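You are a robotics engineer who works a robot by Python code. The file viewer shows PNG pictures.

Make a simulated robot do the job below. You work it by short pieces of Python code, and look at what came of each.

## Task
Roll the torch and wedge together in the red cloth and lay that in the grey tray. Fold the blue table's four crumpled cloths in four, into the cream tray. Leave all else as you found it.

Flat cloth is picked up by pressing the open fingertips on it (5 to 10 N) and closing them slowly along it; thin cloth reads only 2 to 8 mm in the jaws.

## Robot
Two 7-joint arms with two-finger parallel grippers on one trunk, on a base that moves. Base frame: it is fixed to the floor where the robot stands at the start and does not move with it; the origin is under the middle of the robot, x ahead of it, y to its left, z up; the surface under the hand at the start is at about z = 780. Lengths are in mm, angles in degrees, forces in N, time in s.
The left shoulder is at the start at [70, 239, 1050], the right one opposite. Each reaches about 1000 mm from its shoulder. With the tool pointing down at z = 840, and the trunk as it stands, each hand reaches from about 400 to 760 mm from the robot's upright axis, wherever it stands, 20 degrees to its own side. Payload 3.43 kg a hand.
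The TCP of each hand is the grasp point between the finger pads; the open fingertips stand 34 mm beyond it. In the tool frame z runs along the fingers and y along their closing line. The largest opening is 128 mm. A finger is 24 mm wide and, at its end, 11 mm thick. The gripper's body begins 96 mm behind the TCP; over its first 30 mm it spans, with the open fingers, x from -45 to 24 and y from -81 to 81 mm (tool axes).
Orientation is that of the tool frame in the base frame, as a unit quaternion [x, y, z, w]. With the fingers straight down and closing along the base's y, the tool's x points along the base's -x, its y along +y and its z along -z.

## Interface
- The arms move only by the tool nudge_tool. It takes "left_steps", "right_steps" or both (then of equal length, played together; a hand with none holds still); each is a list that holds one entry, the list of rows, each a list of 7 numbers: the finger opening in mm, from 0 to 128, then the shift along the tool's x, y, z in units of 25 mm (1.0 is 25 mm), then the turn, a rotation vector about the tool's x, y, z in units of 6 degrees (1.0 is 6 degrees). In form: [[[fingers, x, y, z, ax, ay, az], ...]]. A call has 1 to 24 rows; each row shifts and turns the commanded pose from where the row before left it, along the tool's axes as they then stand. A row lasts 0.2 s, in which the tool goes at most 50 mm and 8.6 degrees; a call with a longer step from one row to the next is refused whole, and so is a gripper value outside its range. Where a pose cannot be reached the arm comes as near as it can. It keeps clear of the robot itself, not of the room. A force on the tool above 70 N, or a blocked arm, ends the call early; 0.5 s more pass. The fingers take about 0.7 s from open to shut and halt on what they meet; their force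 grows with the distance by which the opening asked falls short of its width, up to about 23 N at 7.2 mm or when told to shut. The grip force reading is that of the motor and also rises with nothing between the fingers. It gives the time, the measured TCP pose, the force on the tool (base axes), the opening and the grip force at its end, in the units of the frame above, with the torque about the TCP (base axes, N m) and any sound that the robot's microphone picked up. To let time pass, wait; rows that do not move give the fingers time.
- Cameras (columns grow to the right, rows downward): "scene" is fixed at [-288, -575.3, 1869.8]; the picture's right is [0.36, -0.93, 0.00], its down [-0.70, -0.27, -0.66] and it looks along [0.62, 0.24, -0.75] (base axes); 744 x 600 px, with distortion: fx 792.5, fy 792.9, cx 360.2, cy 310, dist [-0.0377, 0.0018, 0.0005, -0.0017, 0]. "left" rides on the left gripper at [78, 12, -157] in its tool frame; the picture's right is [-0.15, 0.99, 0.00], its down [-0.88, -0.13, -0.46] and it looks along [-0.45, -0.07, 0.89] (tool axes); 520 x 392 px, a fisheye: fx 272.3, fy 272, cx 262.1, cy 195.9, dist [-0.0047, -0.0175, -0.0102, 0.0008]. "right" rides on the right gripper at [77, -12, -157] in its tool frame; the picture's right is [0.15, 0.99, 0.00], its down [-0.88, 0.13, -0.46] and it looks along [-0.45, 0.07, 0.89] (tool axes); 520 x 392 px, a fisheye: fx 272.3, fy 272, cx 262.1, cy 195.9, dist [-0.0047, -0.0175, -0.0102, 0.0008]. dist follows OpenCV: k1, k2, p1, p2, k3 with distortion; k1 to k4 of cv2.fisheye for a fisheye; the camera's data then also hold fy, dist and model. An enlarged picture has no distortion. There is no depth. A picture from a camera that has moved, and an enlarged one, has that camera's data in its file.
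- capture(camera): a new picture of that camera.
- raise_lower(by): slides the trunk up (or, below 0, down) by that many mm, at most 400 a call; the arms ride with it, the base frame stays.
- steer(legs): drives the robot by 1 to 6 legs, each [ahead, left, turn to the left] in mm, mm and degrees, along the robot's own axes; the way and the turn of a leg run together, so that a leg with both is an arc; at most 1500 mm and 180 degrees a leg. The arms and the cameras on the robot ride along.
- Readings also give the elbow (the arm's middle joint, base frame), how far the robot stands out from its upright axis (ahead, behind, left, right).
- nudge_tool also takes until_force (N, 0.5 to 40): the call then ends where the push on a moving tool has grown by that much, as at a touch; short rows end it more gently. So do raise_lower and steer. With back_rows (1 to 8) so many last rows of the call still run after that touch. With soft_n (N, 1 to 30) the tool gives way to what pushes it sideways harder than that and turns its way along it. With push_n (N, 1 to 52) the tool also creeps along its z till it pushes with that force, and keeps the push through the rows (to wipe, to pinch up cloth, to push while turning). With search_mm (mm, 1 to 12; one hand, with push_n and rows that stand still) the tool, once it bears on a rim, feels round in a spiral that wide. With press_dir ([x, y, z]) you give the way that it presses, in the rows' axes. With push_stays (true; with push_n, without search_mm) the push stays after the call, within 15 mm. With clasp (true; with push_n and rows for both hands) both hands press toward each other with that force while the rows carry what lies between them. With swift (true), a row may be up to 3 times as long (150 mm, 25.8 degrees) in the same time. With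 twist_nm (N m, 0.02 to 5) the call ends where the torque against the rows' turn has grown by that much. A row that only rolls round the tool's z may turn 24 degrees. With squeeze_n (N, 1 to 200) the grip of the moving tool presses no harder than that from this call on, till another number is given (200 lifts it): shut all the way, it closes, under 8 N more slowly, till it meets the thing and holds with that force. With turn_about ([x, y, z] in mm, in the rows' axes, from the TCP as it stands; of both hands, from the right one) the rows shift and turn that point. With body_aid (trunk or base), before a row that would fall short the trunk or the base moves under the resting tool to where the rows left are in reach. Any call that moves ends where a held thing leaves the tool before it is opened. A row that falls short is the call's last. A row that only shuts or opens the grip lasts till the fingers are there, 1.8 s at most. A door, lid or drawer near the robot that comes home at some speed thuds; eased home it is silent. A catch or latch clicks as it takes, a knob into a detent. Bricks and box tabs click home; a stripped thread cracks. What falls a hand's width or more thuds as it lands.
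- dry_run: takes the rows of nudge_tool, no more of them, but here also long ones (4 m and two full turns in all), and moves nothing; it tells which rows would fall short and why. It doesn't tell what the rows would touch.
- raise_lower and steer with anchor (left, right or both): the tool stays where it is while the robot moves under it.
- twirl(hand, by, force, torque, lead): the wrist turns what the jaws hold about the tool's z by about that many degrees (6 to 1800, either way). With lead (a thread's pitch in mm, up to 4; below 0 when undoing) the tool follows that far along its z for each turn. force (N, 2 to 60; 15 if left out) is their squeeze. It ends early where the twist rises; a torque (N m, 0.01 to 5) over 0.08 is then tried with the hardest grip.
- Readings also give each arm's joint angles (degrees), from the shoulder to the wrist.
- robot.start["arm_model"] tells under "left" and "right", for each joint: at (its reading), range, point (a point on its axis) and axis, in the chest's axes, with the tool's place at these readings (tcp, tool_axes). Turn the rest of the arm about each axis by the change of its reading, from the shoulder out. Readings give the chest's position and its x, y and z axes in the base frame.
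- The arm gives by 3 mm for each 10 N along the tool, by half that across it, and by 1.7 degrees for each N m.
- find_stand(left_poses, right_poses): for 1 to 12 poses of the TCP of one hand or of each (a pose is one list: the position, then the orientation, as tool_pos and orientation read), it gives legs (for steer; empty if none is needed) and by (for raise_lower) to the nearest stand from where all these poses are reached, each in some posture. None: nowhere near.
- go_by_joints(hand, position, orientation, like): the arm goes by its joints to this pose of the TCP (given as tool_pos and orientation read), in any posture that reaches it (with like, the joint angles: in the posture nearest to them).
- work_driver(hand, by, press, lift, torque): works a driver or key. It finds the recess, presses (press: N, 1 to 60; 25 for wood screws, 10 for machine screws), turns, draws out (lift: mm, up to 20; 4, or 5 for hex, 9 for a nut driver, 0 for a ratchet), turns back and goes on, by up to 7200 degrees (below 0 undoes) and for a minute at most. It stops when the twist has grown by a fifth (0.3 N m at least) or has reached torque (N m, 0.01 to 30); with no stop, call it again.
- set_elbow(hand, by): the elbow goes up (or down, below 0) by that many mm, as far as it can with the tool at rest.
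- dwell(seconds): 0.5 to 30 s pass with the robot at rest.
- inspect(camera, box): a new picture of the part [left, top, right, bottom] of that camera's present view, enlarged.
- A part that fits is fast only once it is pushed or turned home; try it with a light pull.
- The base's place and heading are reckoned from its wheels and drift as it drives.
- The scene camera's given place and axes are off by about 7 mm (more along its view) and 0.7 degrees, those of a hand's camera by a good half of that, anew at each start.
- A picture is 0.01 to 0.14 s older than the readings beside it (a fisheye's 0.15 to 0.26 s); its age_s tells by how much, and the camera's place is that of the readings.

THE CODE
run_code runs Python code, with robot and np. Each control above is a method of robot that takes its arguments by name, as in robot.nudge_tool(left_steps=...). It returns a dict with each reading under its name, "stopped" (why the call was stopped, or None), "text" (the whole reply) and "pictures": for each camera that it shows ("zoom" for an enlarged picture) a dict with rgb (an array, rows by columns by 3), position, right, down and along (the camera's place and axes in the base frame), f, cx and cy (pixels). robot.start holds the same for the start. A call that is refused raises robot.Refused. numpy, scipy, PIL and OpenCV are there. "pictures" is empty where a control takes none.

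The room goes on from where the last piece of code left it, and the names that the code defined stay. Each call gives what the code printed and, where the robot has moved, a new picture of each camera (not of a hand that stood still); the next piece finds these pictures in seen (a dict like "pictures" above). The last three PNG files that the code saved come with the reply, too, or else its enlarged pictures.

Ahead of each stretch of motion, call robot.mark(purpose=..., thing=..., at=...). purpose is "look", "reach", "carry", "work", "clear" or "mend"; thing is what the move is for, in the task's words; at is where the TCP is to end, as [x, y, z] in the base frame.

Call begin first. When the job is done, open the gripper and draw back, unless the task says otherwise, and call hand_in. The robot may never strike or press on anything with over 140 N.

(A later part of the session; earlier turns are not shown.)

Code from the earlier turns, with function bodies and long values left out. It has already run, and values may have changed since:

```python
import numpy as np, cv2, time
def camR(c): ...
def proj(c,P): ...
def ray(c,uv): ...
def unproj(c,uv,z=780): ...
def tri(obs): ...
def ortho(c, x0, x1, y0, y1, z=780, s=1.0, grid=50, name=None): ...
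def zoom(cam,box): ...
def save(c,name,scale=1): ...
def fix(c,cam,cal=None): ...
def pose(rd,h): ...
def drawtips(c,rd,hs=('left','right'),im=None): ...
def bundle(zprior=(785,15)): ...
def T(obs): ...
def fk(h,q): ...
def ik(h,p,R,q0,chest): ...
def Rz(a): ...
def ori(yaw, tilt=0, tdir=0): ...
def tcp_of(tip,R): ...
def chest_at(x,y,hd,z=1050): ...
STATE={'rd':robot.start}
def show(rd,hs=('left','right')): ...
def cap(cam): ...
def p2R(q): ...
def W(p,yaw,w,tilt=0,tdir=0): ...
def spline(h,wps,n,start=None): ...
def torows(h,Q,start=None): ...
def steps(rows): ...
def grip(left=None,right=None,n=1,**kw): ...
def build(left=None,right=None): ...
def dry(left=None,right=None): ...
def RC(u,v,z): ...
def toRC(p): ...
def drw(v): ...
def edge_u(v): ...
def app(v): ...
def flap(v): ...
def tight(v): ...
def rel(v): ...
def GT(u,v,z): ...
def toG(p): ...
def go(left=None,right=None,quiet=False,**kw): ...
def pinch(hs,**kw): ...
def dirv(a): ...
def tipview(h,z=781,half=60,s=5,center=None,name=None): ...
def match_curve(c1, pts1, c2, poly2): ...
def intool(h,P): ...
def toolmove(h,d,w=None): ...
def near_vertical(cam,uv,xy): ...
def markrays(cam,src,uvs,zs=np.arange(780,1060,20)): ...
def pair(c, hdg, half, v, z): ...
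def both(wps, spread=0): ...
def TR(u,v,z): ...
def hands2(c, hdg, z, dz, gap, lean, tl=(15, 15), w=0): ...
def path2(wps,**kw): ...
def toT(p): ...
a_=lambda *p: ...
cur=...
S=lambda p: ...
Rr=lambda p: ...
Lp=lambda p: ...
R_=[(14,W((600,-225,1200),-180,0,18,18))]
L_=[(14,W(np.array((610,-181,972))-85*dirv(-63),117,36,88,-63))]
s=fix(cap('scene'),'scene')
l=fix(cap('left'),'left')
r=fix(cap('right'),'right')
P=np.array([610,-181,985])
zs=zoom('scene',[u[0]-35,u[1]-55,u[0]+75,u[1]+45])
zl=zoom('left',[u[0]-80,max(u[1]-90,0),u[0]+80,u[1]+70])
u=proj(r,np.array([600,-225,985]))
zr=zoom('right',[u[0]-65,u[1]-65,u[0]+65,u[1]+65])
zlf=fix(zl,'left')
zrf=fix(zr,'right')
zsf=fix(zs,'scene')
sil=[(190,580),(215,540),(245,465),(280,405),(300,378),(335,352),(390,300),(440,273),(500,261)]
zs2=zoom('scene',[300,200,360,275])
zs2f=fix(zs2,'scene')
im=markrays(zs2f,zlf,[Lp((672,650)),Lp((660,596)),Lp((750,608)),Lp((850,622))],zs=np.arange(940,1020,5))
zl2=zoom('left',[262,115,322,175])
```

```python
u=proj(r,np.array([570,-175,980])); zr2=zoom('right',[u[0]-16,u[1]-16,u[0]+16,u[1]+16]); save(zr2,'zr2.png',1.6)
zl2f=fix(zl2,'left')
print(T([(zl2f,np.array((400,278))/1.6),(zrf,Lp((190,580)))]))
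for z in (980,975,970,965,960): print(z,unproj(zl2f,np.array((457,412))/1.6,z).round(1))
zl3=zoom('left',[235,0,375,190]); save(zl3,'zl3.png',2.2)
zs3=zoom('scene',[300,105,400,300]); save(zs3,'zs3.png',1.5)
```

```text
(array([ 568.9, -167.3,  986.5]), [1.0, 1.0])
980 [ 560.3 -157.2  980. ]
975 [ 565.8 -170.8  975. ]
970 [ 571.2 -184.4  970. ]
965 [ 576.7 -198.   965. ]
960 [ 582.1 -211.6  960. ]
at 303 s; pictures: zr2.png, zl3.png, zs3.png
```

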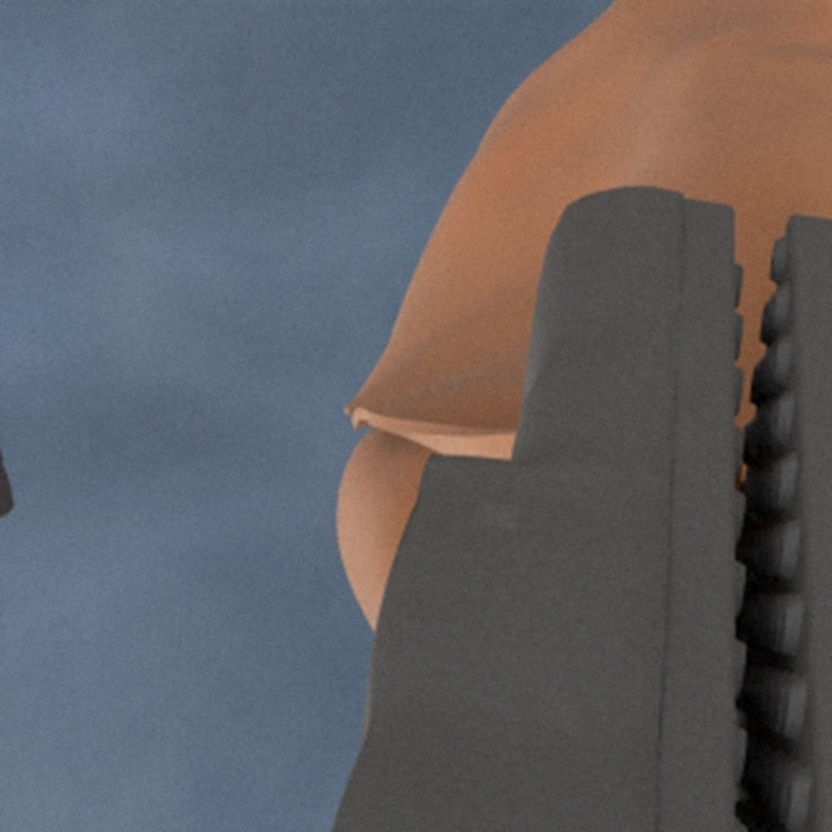

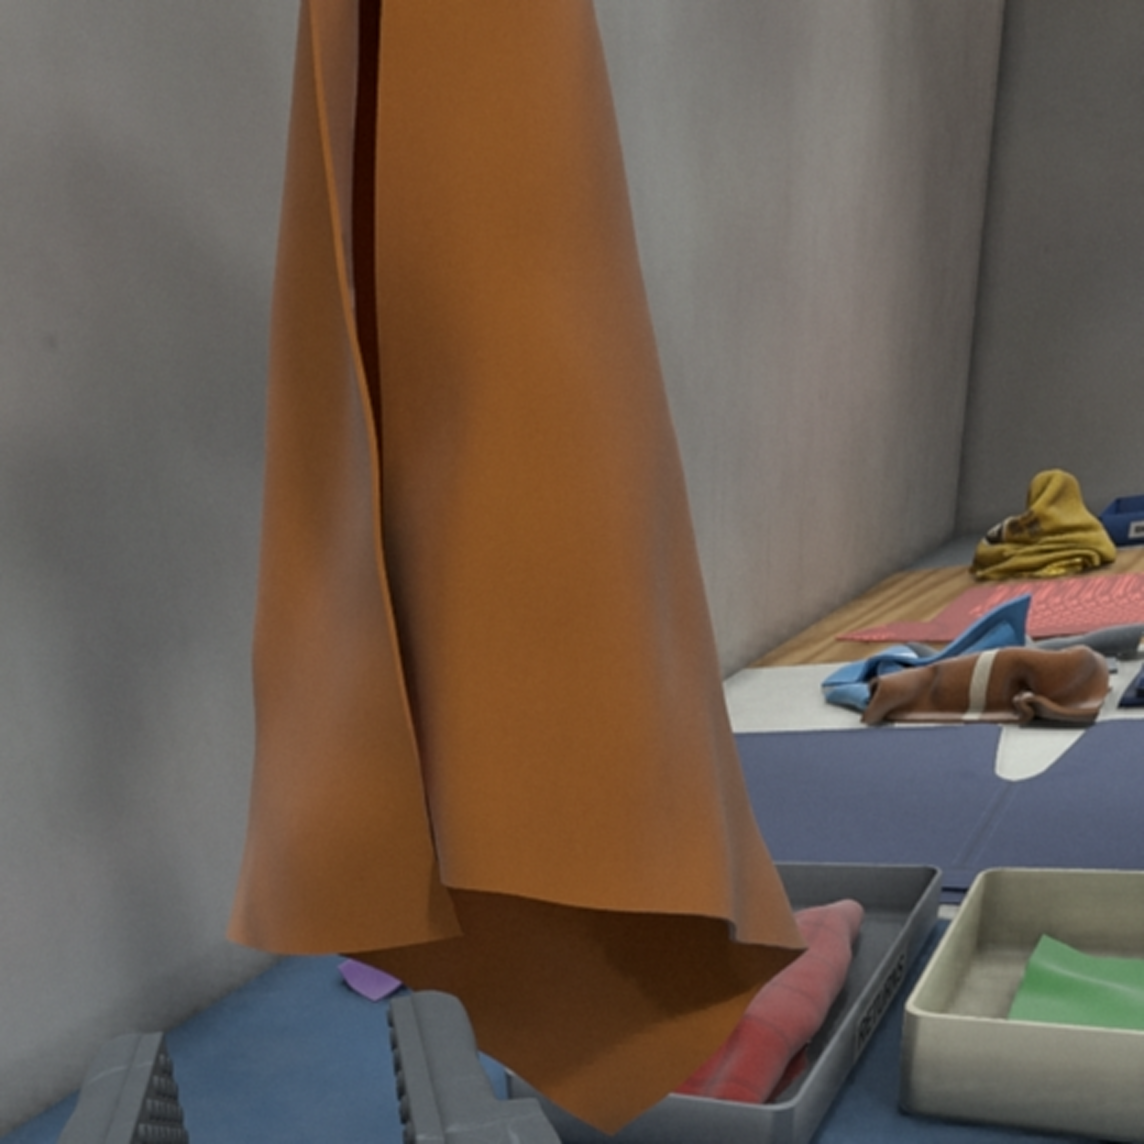

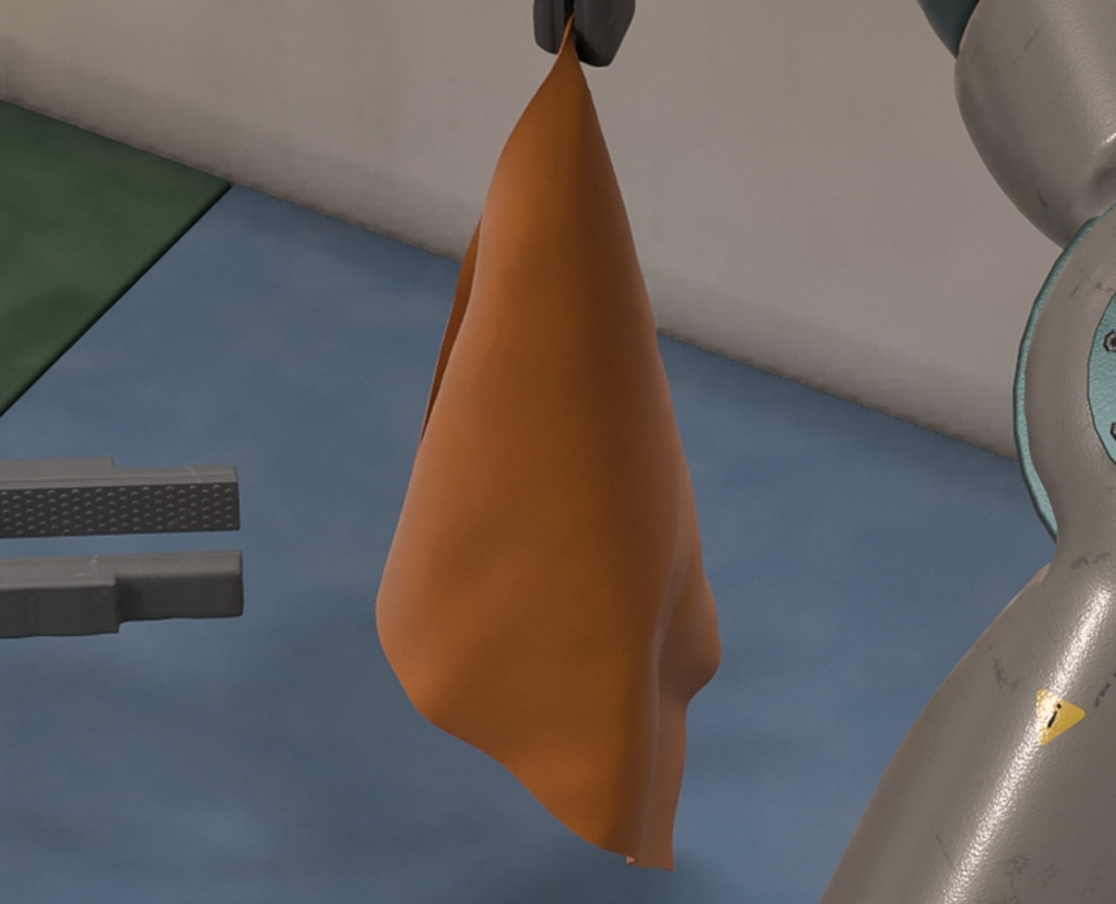

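```python
ZL_A=(zl2f,np.array((457,412))/1.6); HOLD_A=cur('right').copy()
robot.mark(purpose='reach',thing='second corner of the orange cloth',at=[560,-95,962])
R_=[(10,W((600,-225,1200),-230,0,18,-32))]
L_=[(10,W((578,-122,963),124,36,90,-56))]
dry(L_,R_); go(L_,R_)
time.sleep(3.5)
s=fix(cap('scene'),'scene'); l=fix(cap('left'),'left'); r=fix(cap('right'),'right')
P=np.array([614,-174,975]); u=proj(s,P); zs=zoom('scene',[u[0]-45,u[1]-35,u[0]+45,u[1]+45]); save(zs,'zs.png',1.4)
u=proj(l,P); zl=zoom('left',[u[0]-60,max(u[1]-60,0),u[0]+60,u[1]+60]); save(zl,'zl.png',1.8)
u=proj(r,P); print(u); zr=zoom('right',[u[0]-45,u[1]-45,u[0]+45,u[1]+45]); save(zr,'zr.png',1.8)
print(STATE['rd']['left_elbow'],STATE['rd']['right_elbow'])
```

```text
10 rows every row is in reach
rows 10 t 305.1 stopped: None
  left tip [ 578.1 -121.5  963. ] z [ 0.56 -0.83 -0.  ] y [-0.83 -0.56  0.  ] w 34.4 g 0.1 F [6.2, -0.8, -4.8] q [99, 64, -119, 137, 136, 31, 125]
  right tip [ 600.  -225.9 1199.7] z [ 0.26 -0.16 -0.95] y [-0.75 -0.65 -0.1 ] w 2.0 g 9.7 F [0.4, 0.4, 0.0] q [142, 2, -112, 66, -54, 95, 98]
[240.11586516 175.98688944]
[345.0, 412.0, 1072.0] [298.0, -424.0, 1385.0]
at 305 s; pictures: scene, right, left, zs.png, zl.png, zr.png
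```

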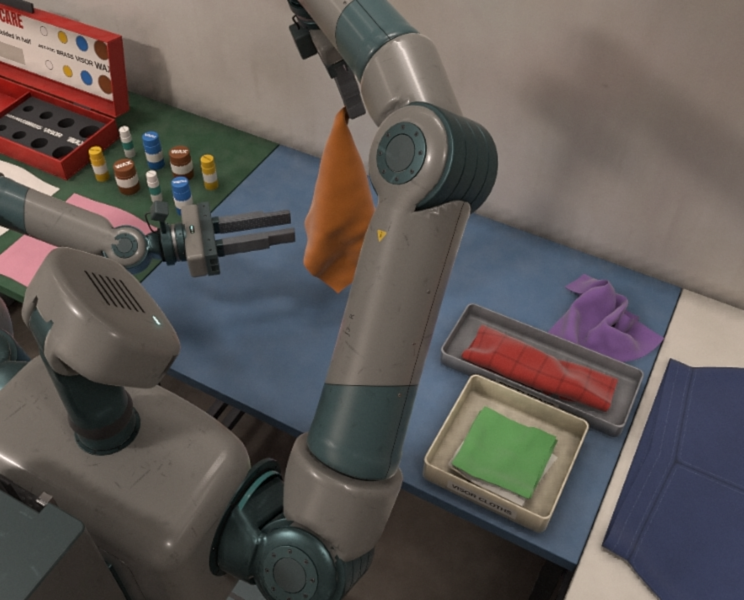

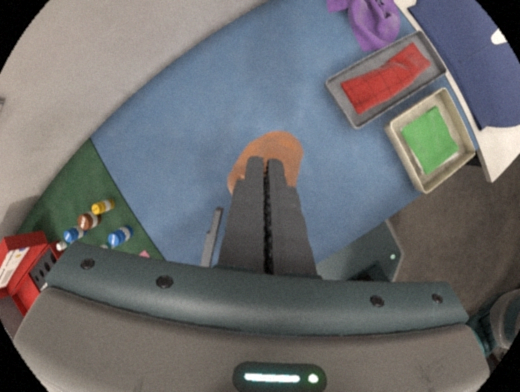

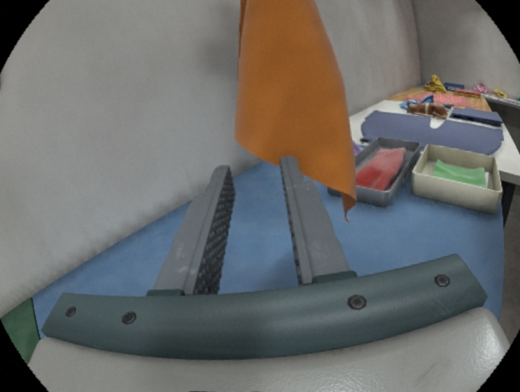

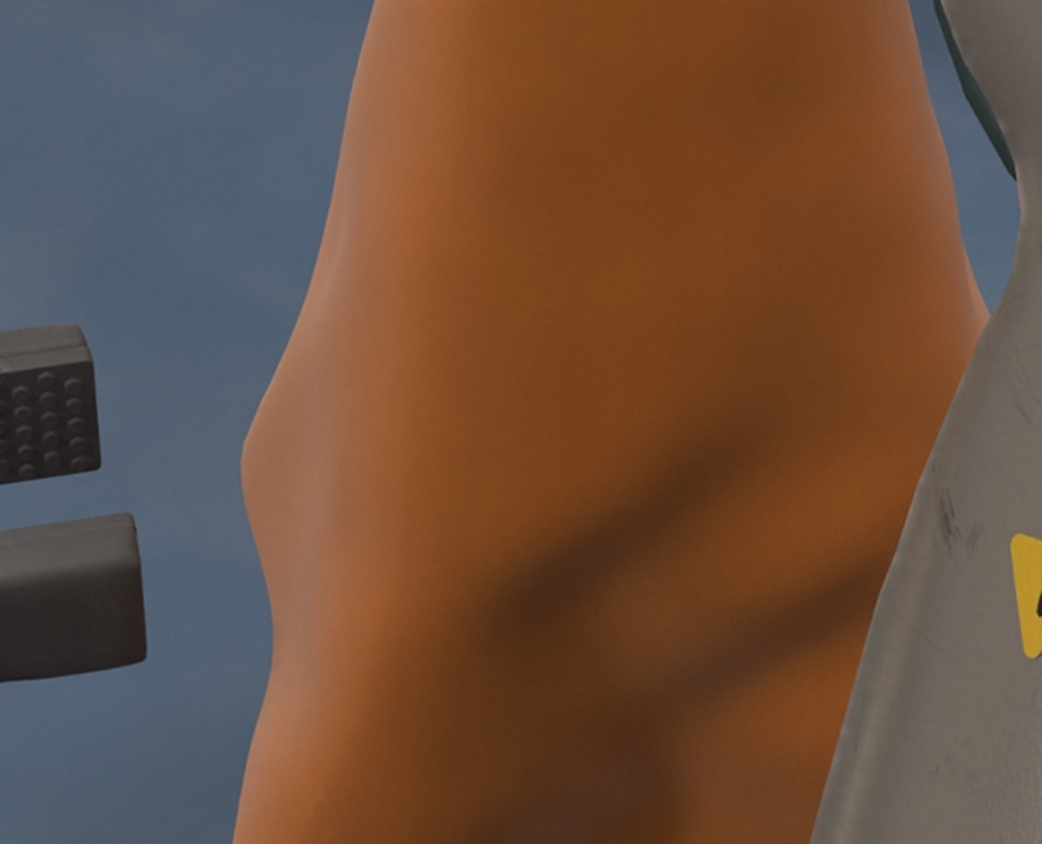

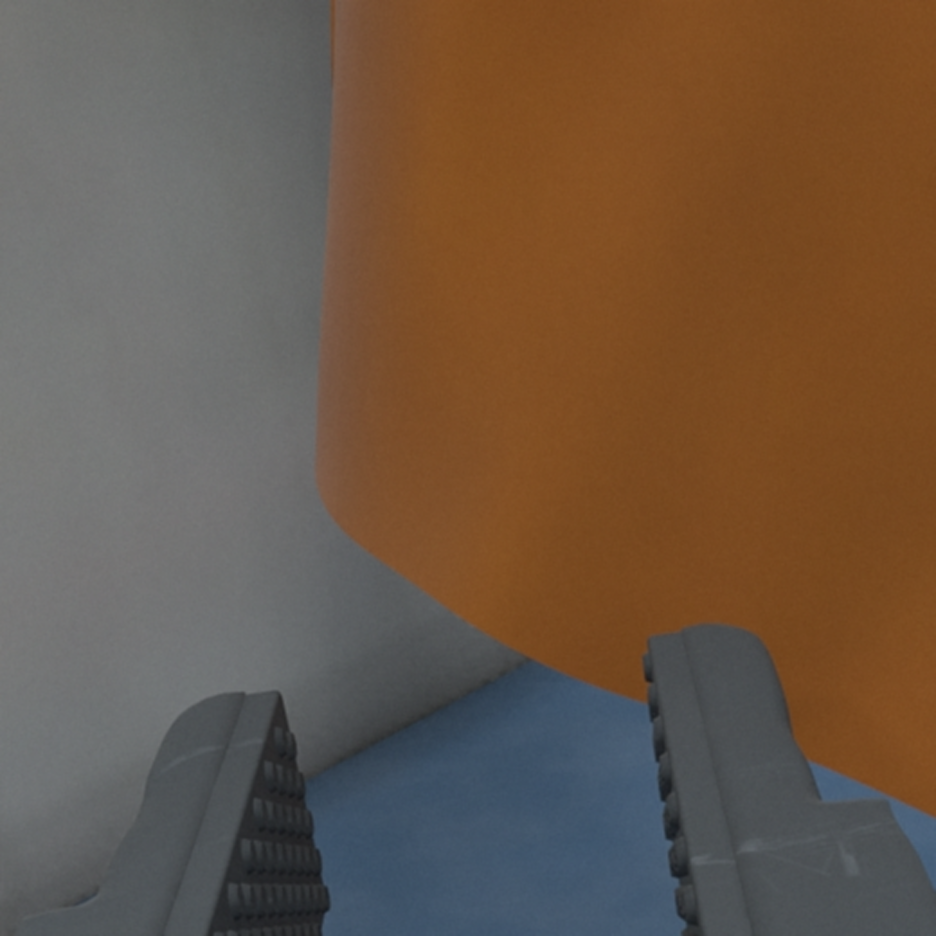

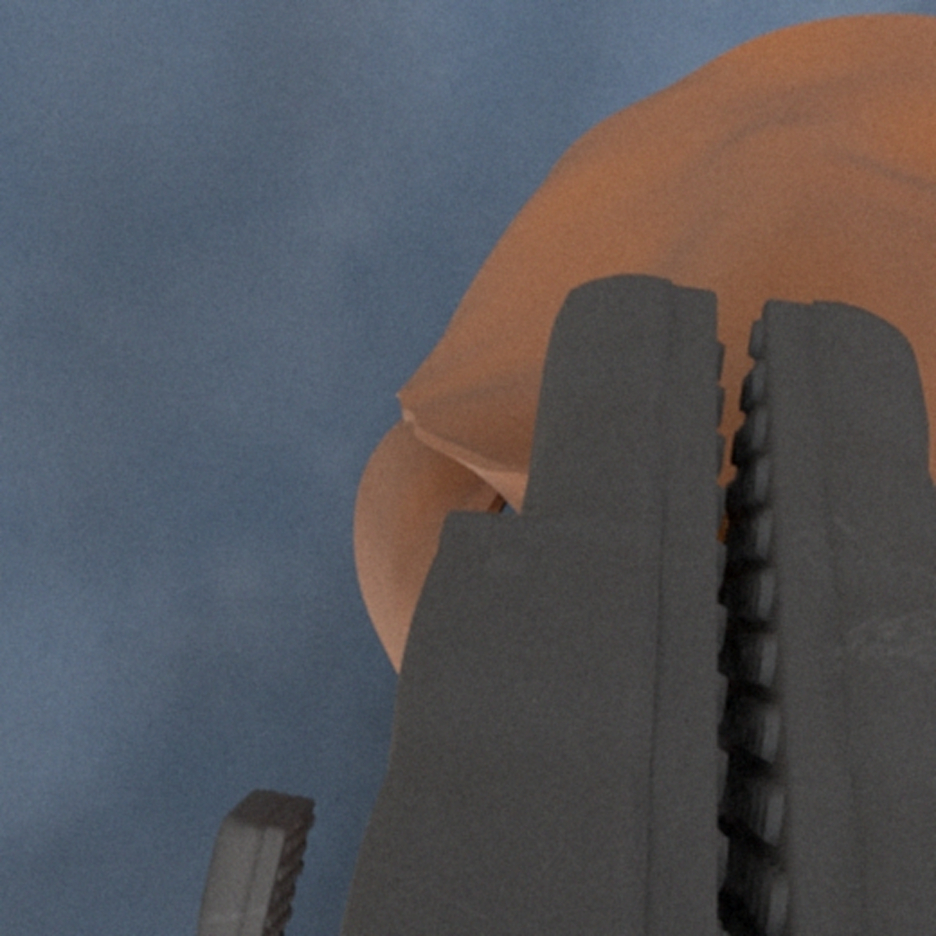

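```python
rd=robot.dwell(seconds=1.0); show(rd); time.sleep(2)
s=fix(cap('scene'),'scene'); l=fix(cap('left'),'left'); r=fix(cap('right'),'right')
u=proj(r,P); zr=zoom('right',[u[0]-50,u[1]-50,u[0]+50,u[1]+50]); zrf=fix(zr,'right')
im=ortho(zrf,540,680,-260,-110,z=976,s=6,grid=10)
def foot(im,h,x1,y1,s,q=None,L=60):
    if q is None: q=cur(h); q[6]=STATE['rd'][h+'_width']
    R=p2R(q); w=q[6]/2
    for sg in (1,-1):
        Pp=q[:3]+R.apply(np.array([[12,sg*w,0],[12,sg*w,-L],[12,sg*(w+11),-L],[12,sg*(w+11),0]]))
        px=np.c_[(y1-Pp[:,1])*s,(x1-Pp[:,0])*s]; cv2.polylines(im,[np.int32(px*16)],True,(255,0,255),1,cv2.LINE_AA,4)
foot(im,'left',680,-110,6); save(im,'o.png')
zl=zoom('left',[200,0,380,230]); save(zl,'zl.png',2)
zr2=zoom('right',[u[0]-22,u[1]-18,u[0]+10,u[1]+14]); save(zr2,'zr2.png',1.6)
```

```text
t 306.2 stopped: None
  left tip [ 578.  -121.4  963.2] z [ 0.56 -0.83 -0.  ] y [-0.83 -0.56  0.  ] w 34.4 g 0.1 F [6.3, -0.7, -4.7] q [99, 64, -119, 137, 136, 31, 125]
  right tip [ 599.8 -225.4 1199.8] z [ 0.26 -0.16 -0.95] y [-0.75 -0.65 -0.09] w 2.0 g 9.8 F [0.7, 0.5, -0.1] q [142, 2, -112, 66, -54, 95, 98]
at 306 s; pictures: scene, left, o.png, zl.png, zr2.png
```

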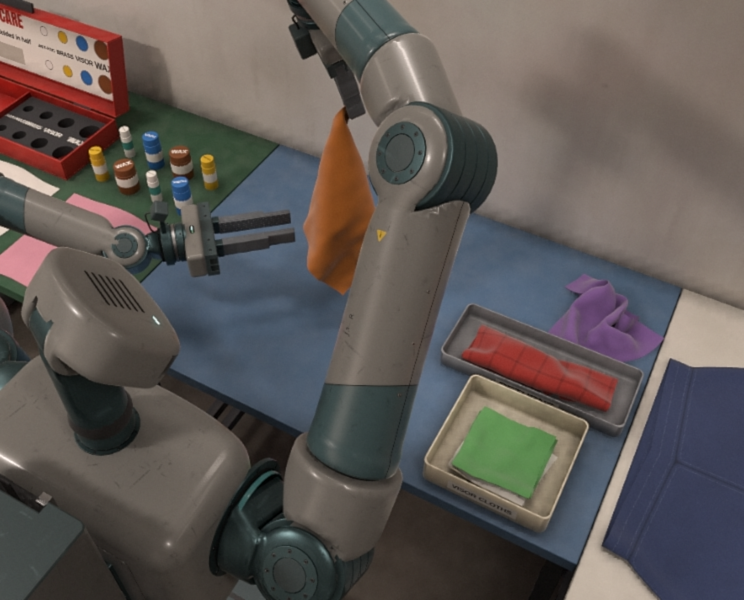

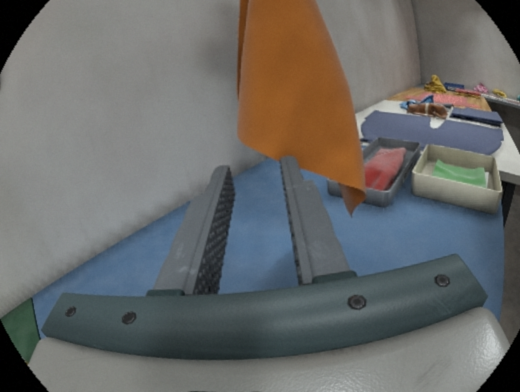

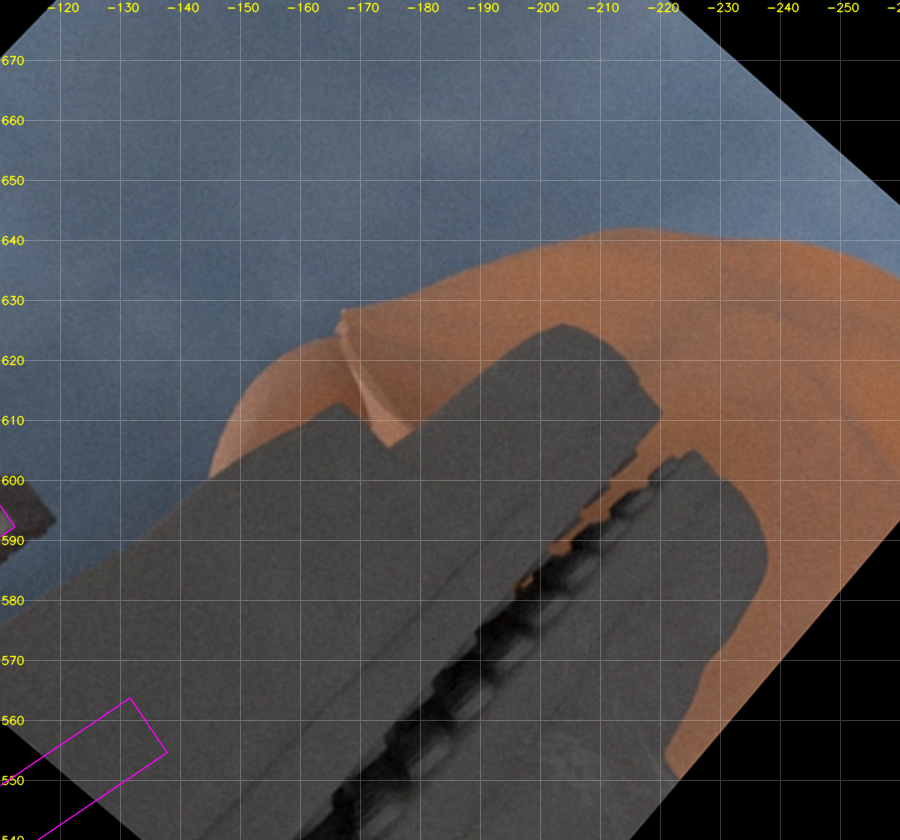

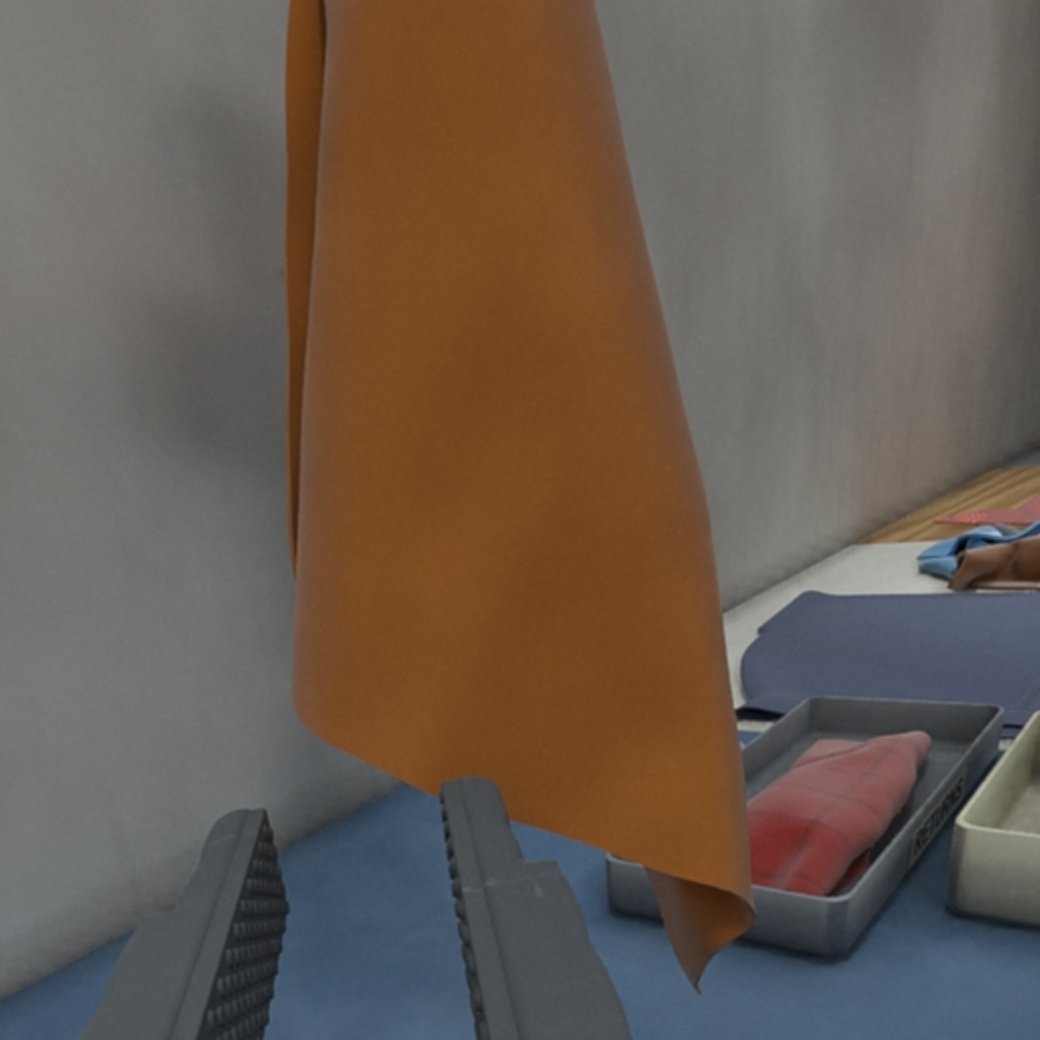

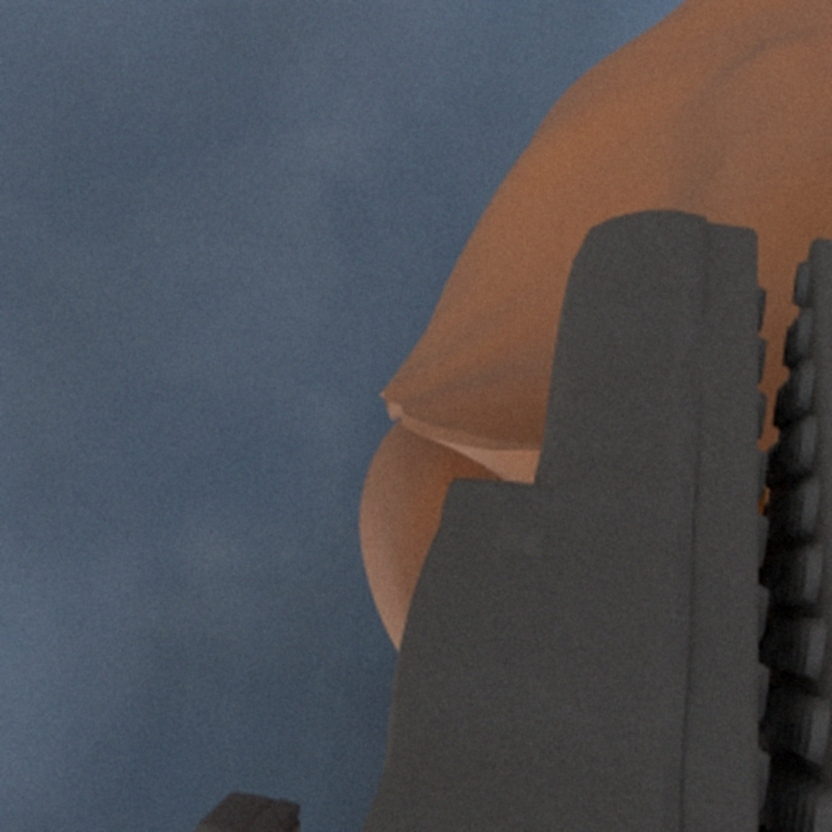

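```python
zlf=fix(zl,'left'); zr2f=fix(zr2,'right')
print(match_curve(zlf,[np.array(p)/2 for p in [(296,703),(308,728),(335,748),(380,770),(420,788)]],zr2f,[np.array(p)/1.6 for p in [(420,405),(398,420),(370,470),(360,530),(375,600),(400,650),(430,700)]]))
hd=-58
C=np.array([620,-172,0.]); mid=np.array([628,-180,0.])
pre=mid-48*dirv(hd)+[0,0,962]; end=mid+14*dirv(hd)+[0,0,966]
print(pre,end)
robot.mark(purpose='reach',thing='second corner of the orange cloth',at=(end-34*dirv(hd)).round().tolist())
L_=[(4,W(pre,180+hd,32,95,hd)),(10,W(end,180+hd,32,98,hd))]
dry(L_,None)
```

```text
[[ 616.4 -153.9  984.8    0.4]
 [ 611.5 -150.3  979.8    0. ]
 [ 600.1 -145.3  977.     0. ]
 [ 590.2 -144.1  972.5    2.3]
 [ 586.3 -145.4  967.8    6.8]]
[ 602.56387532 -139.29369138  962.        ] [ 635.4188697  -191.87267335  966.        ]
10 rows every row is in reach
at 306 s; pictures: scene
```

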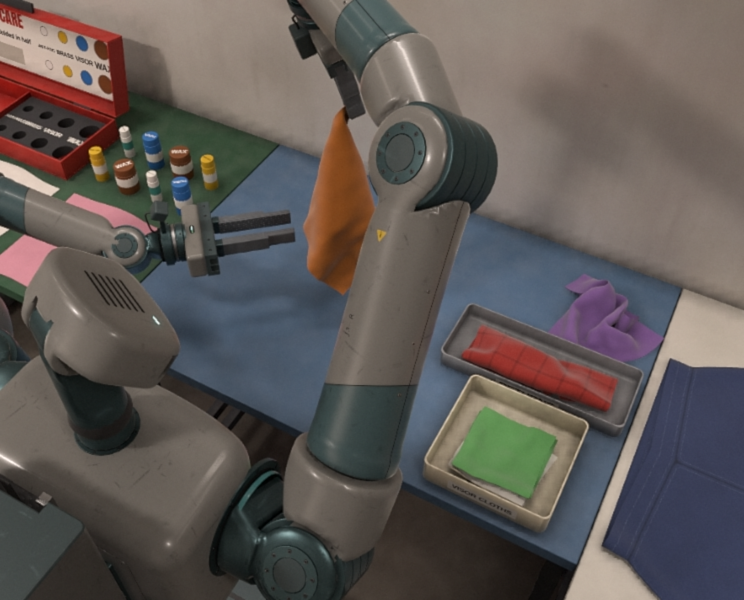

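```python
pre=mid-50*dirv(hd)+[0,0,953]; end=mid+15*dirv(hd)+[0,0,963]
L_=[(4,W(pre,180+hd,28,96,hd)),(10,W(end,180+hd,28,99,hd))]
go(L_,None)
time.sleep(2)
s=fix(cap('scene'),'scene'); l=fix(cap('left'),'left'); r=fix(cap('right'),'right')
u=proj(r,P); zr=zoom('right',[u[0]-35,u[1]-40,u[0]+35,u[1]+30]); zrf=fix(zr,'right')
im=ortho(zrf,560,680,-230,-110,z=975,s=8,grid=10); foot(im,'left',680,-110,8); save(im,'o.png')
zl=zoom('left',[205,110,325,230]); save(zl,'zl.png',1.8)
u=proj(s,P); zs=zoom('scene',[u[0]-55,u[1]-35,u[0]+35,u[1]+45]); save(zs,'zs.png',1.2)
```

```text
rows 10 t 308.7 stopped: None
  left tip [ 636.6 -191.8  963. ] z [ 0.52 -0.84  0.15] y [-0.85 -0.53  0.  ] w 28.8 g 0.1 F [6.4, -0.3, -5.6] q [87, 51, -109, 123, 120, 35, 138]
at 309 s; pictures: scene, left, o.png, zl.png, zs.png
```

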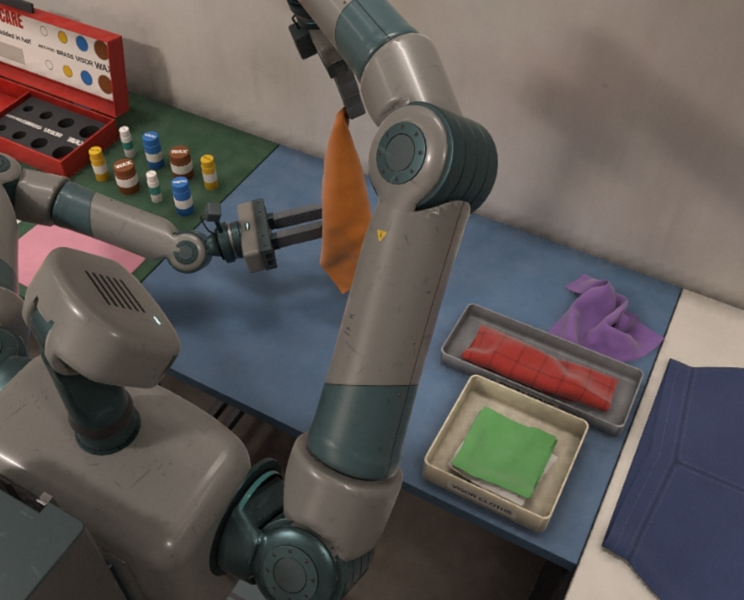

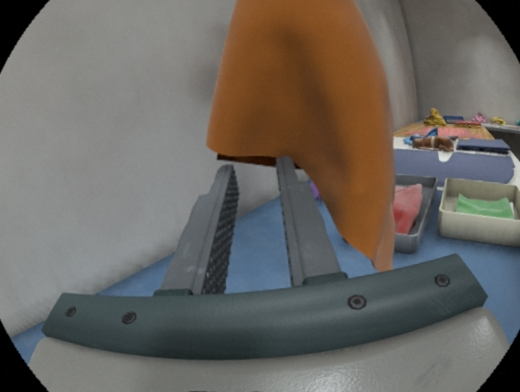

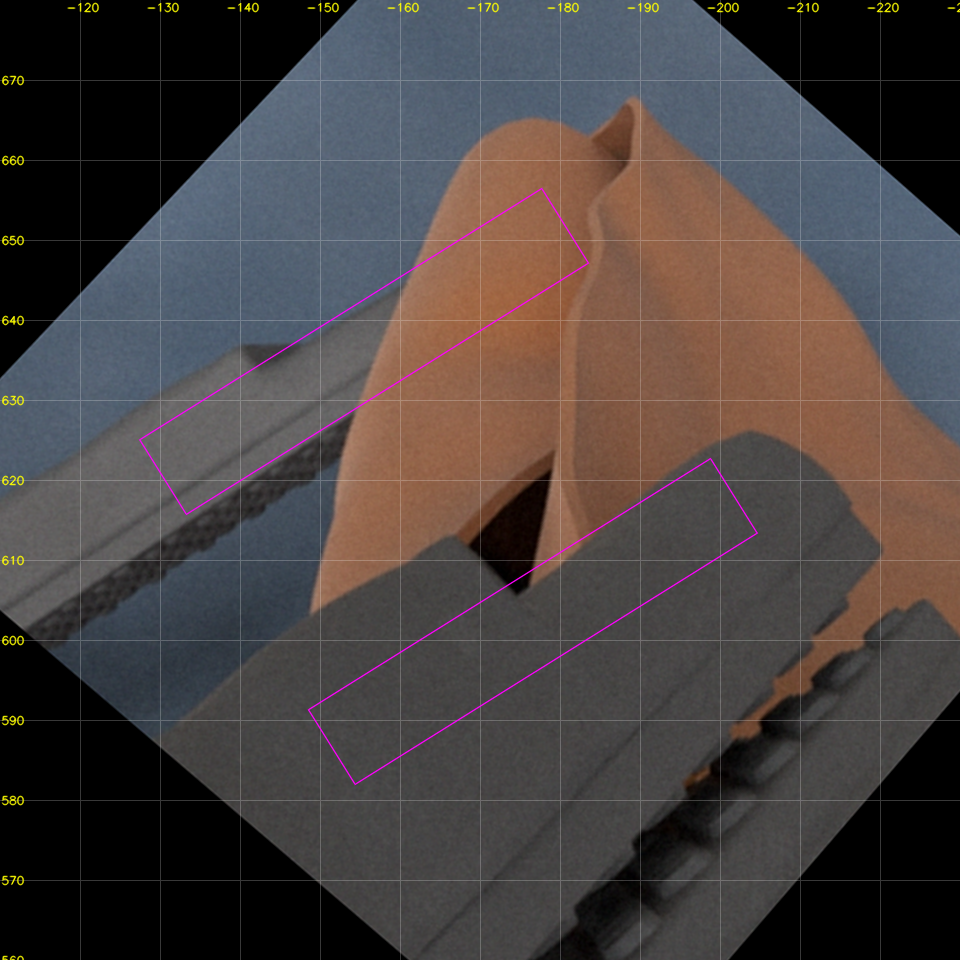

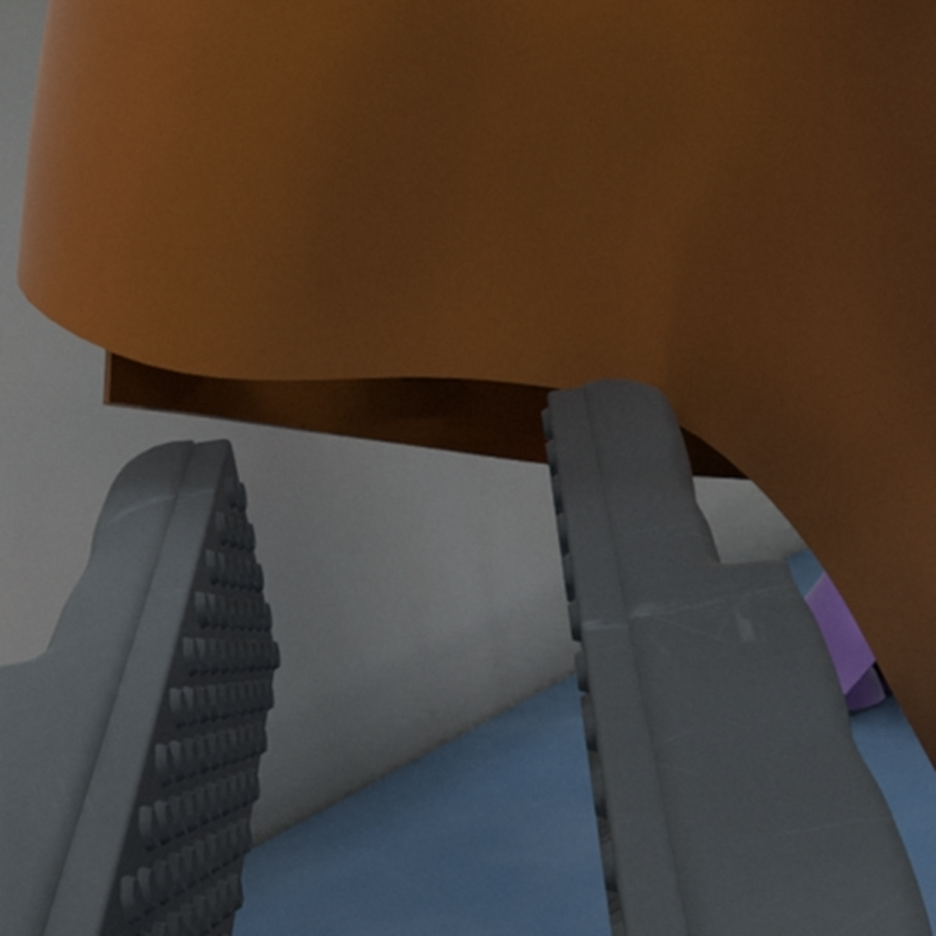

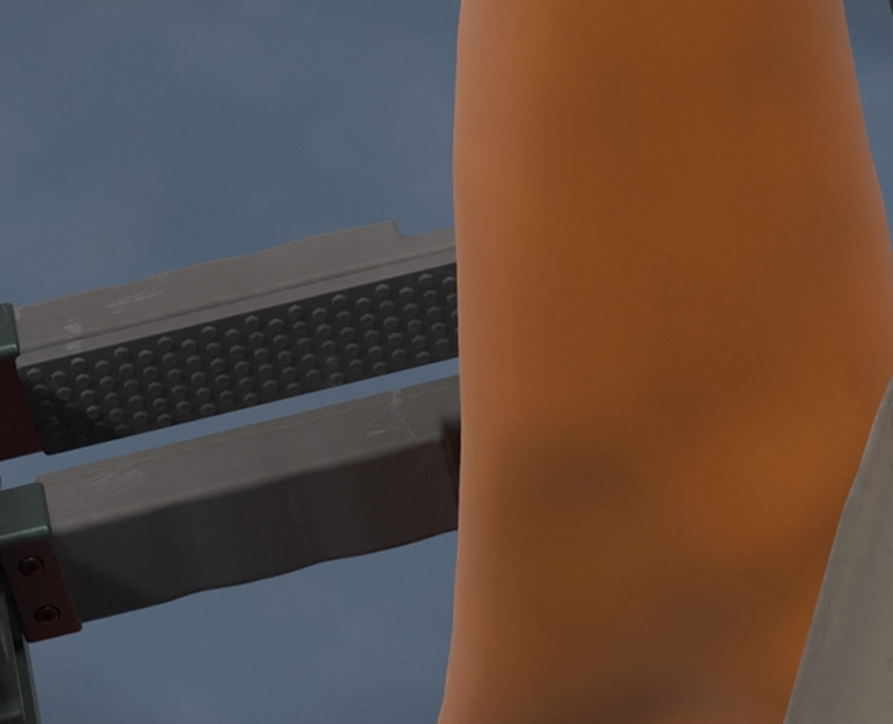

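```python
robot.mark(purpose='mend',thing='second corner of the orange cloth',at=[619,-164,937])
L_=[(5,W(end+[0,0,-19],180+hd,26,103,hd))]
go(L_,None)
show(robot.dwell(seconds=1.5),[]); time.sleep(2)
def look3():
    global zr,zrf,zl,zlf,zs,zsf
    s=fix(cap('scene'),'scene'); r=fix(cap('right'),'right')
    u=proj(r,P); zr=zoom('right',[u[0]-35,u[1]-40,u[0]+35,u[1]+30]); zrf=fix(zr,'right')
    im=ortho(zrf,560,680,-230,-110,z=975,s=8,grid=10); foot(im,'left',680,-110,8); save(im,'o.png')
    zl=zoom('left',[205,90,345,230]); zlf=fix(zl,'left'); save(zl,'zl.png',1.8)
    u=proj(s,P); zs=zoom('scene',[u[0]-55,u[1]-35,u[0]+35,u[1]+45]); zsf=fix(zs,'scene'); save(zs,'zs.png',1.2)
look3()
```

```text
rows 5 t 310.6 stopped: None
  left tip [ 636.  -192.2  943.9] z [ 0.52 -0.83  0.22] y [-0.85 -0.53  0.  ] w 25.6 g 0.0 F [6.5, -0.3, -5.3] q [80, 50, -107, 121, 111, 38, 142]
t 312.1 stopped: None
at 316 s; pictures: scene, left, o.png, zl.png, zs.png
```

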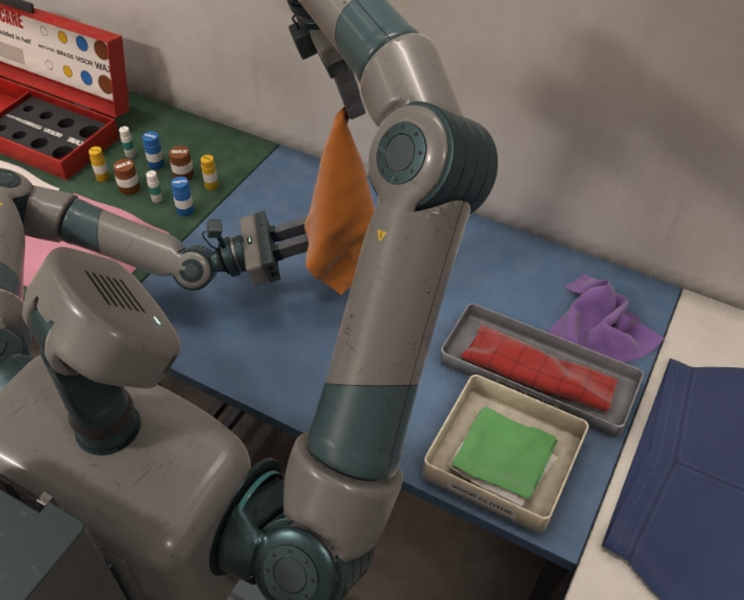

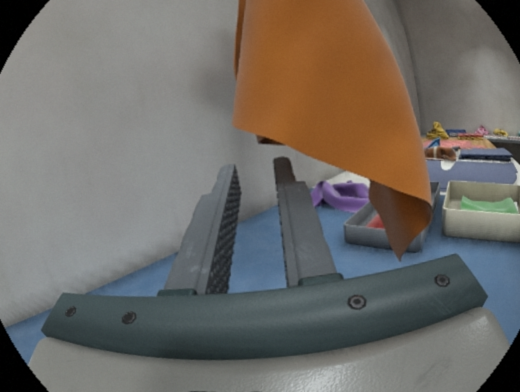

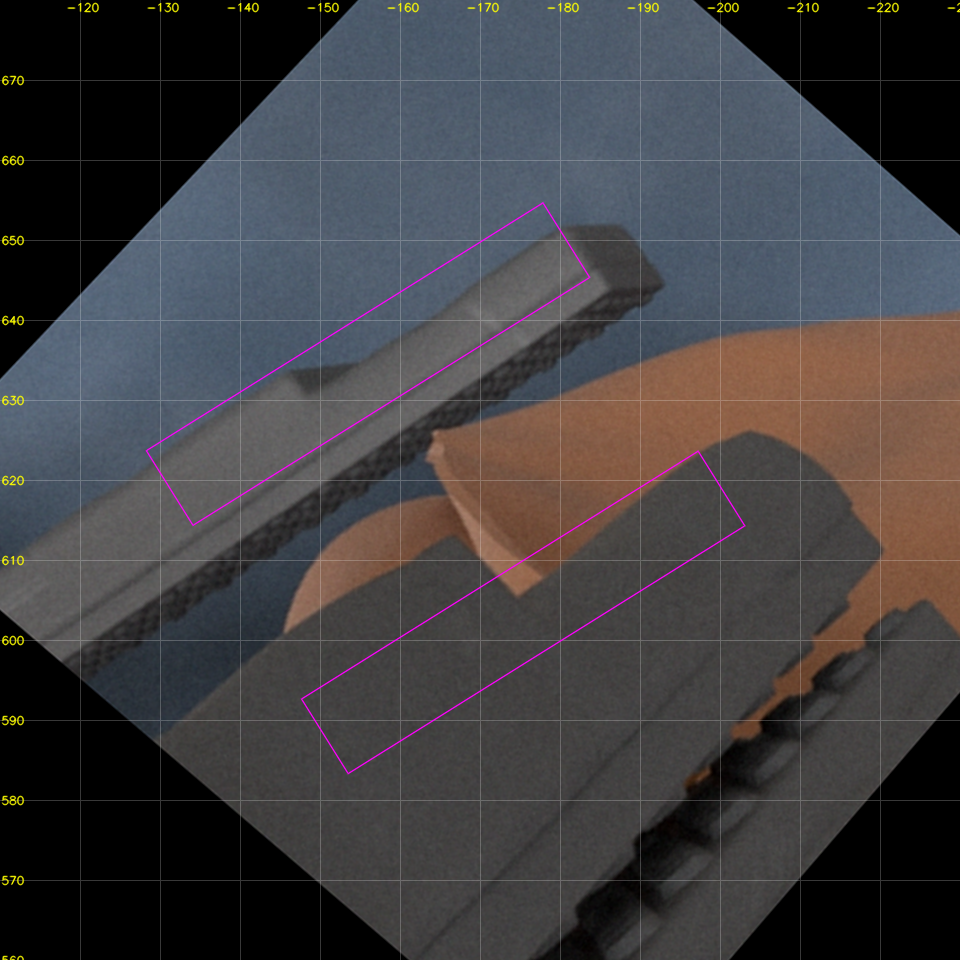

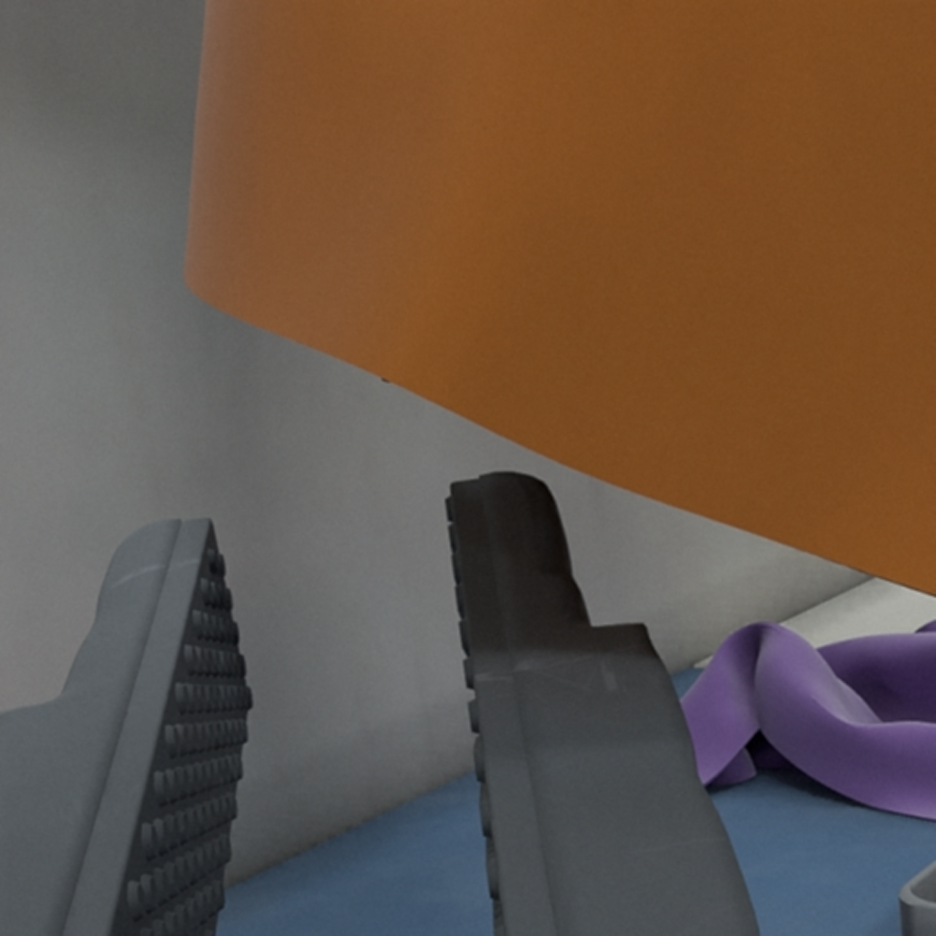

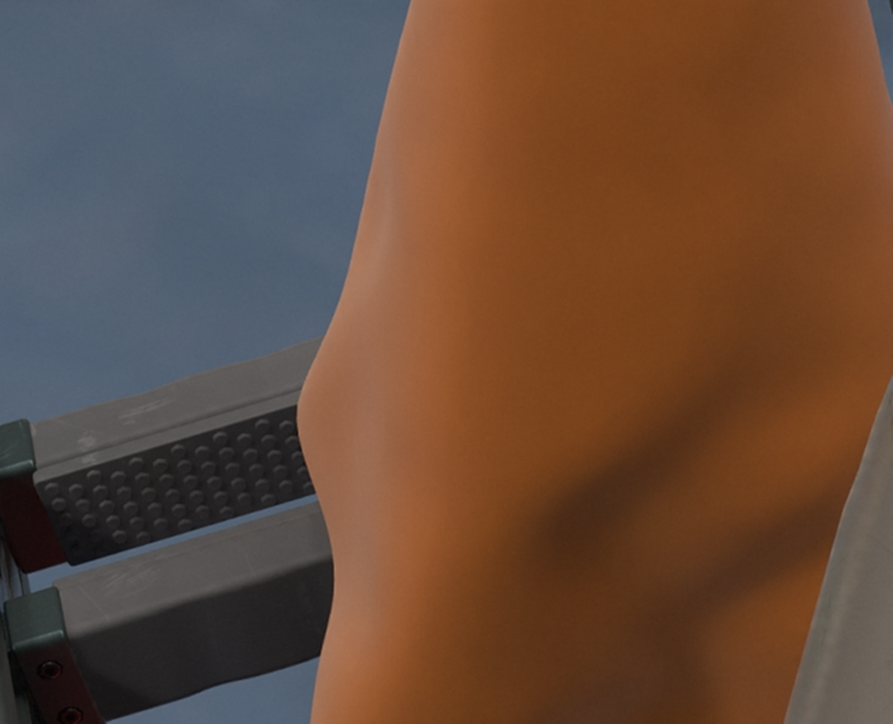

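```python
show(robot.dwell(seconds=1.5),[]); time.sleep(3)
look3()
zl2=zoom('left',[235,115,305,185]); save(zl2,'zs.png',1.6)
```

```text
t 317.6 stopped: None
at 319 s; pictures: scene, o.png, zl.png, zs.png
```

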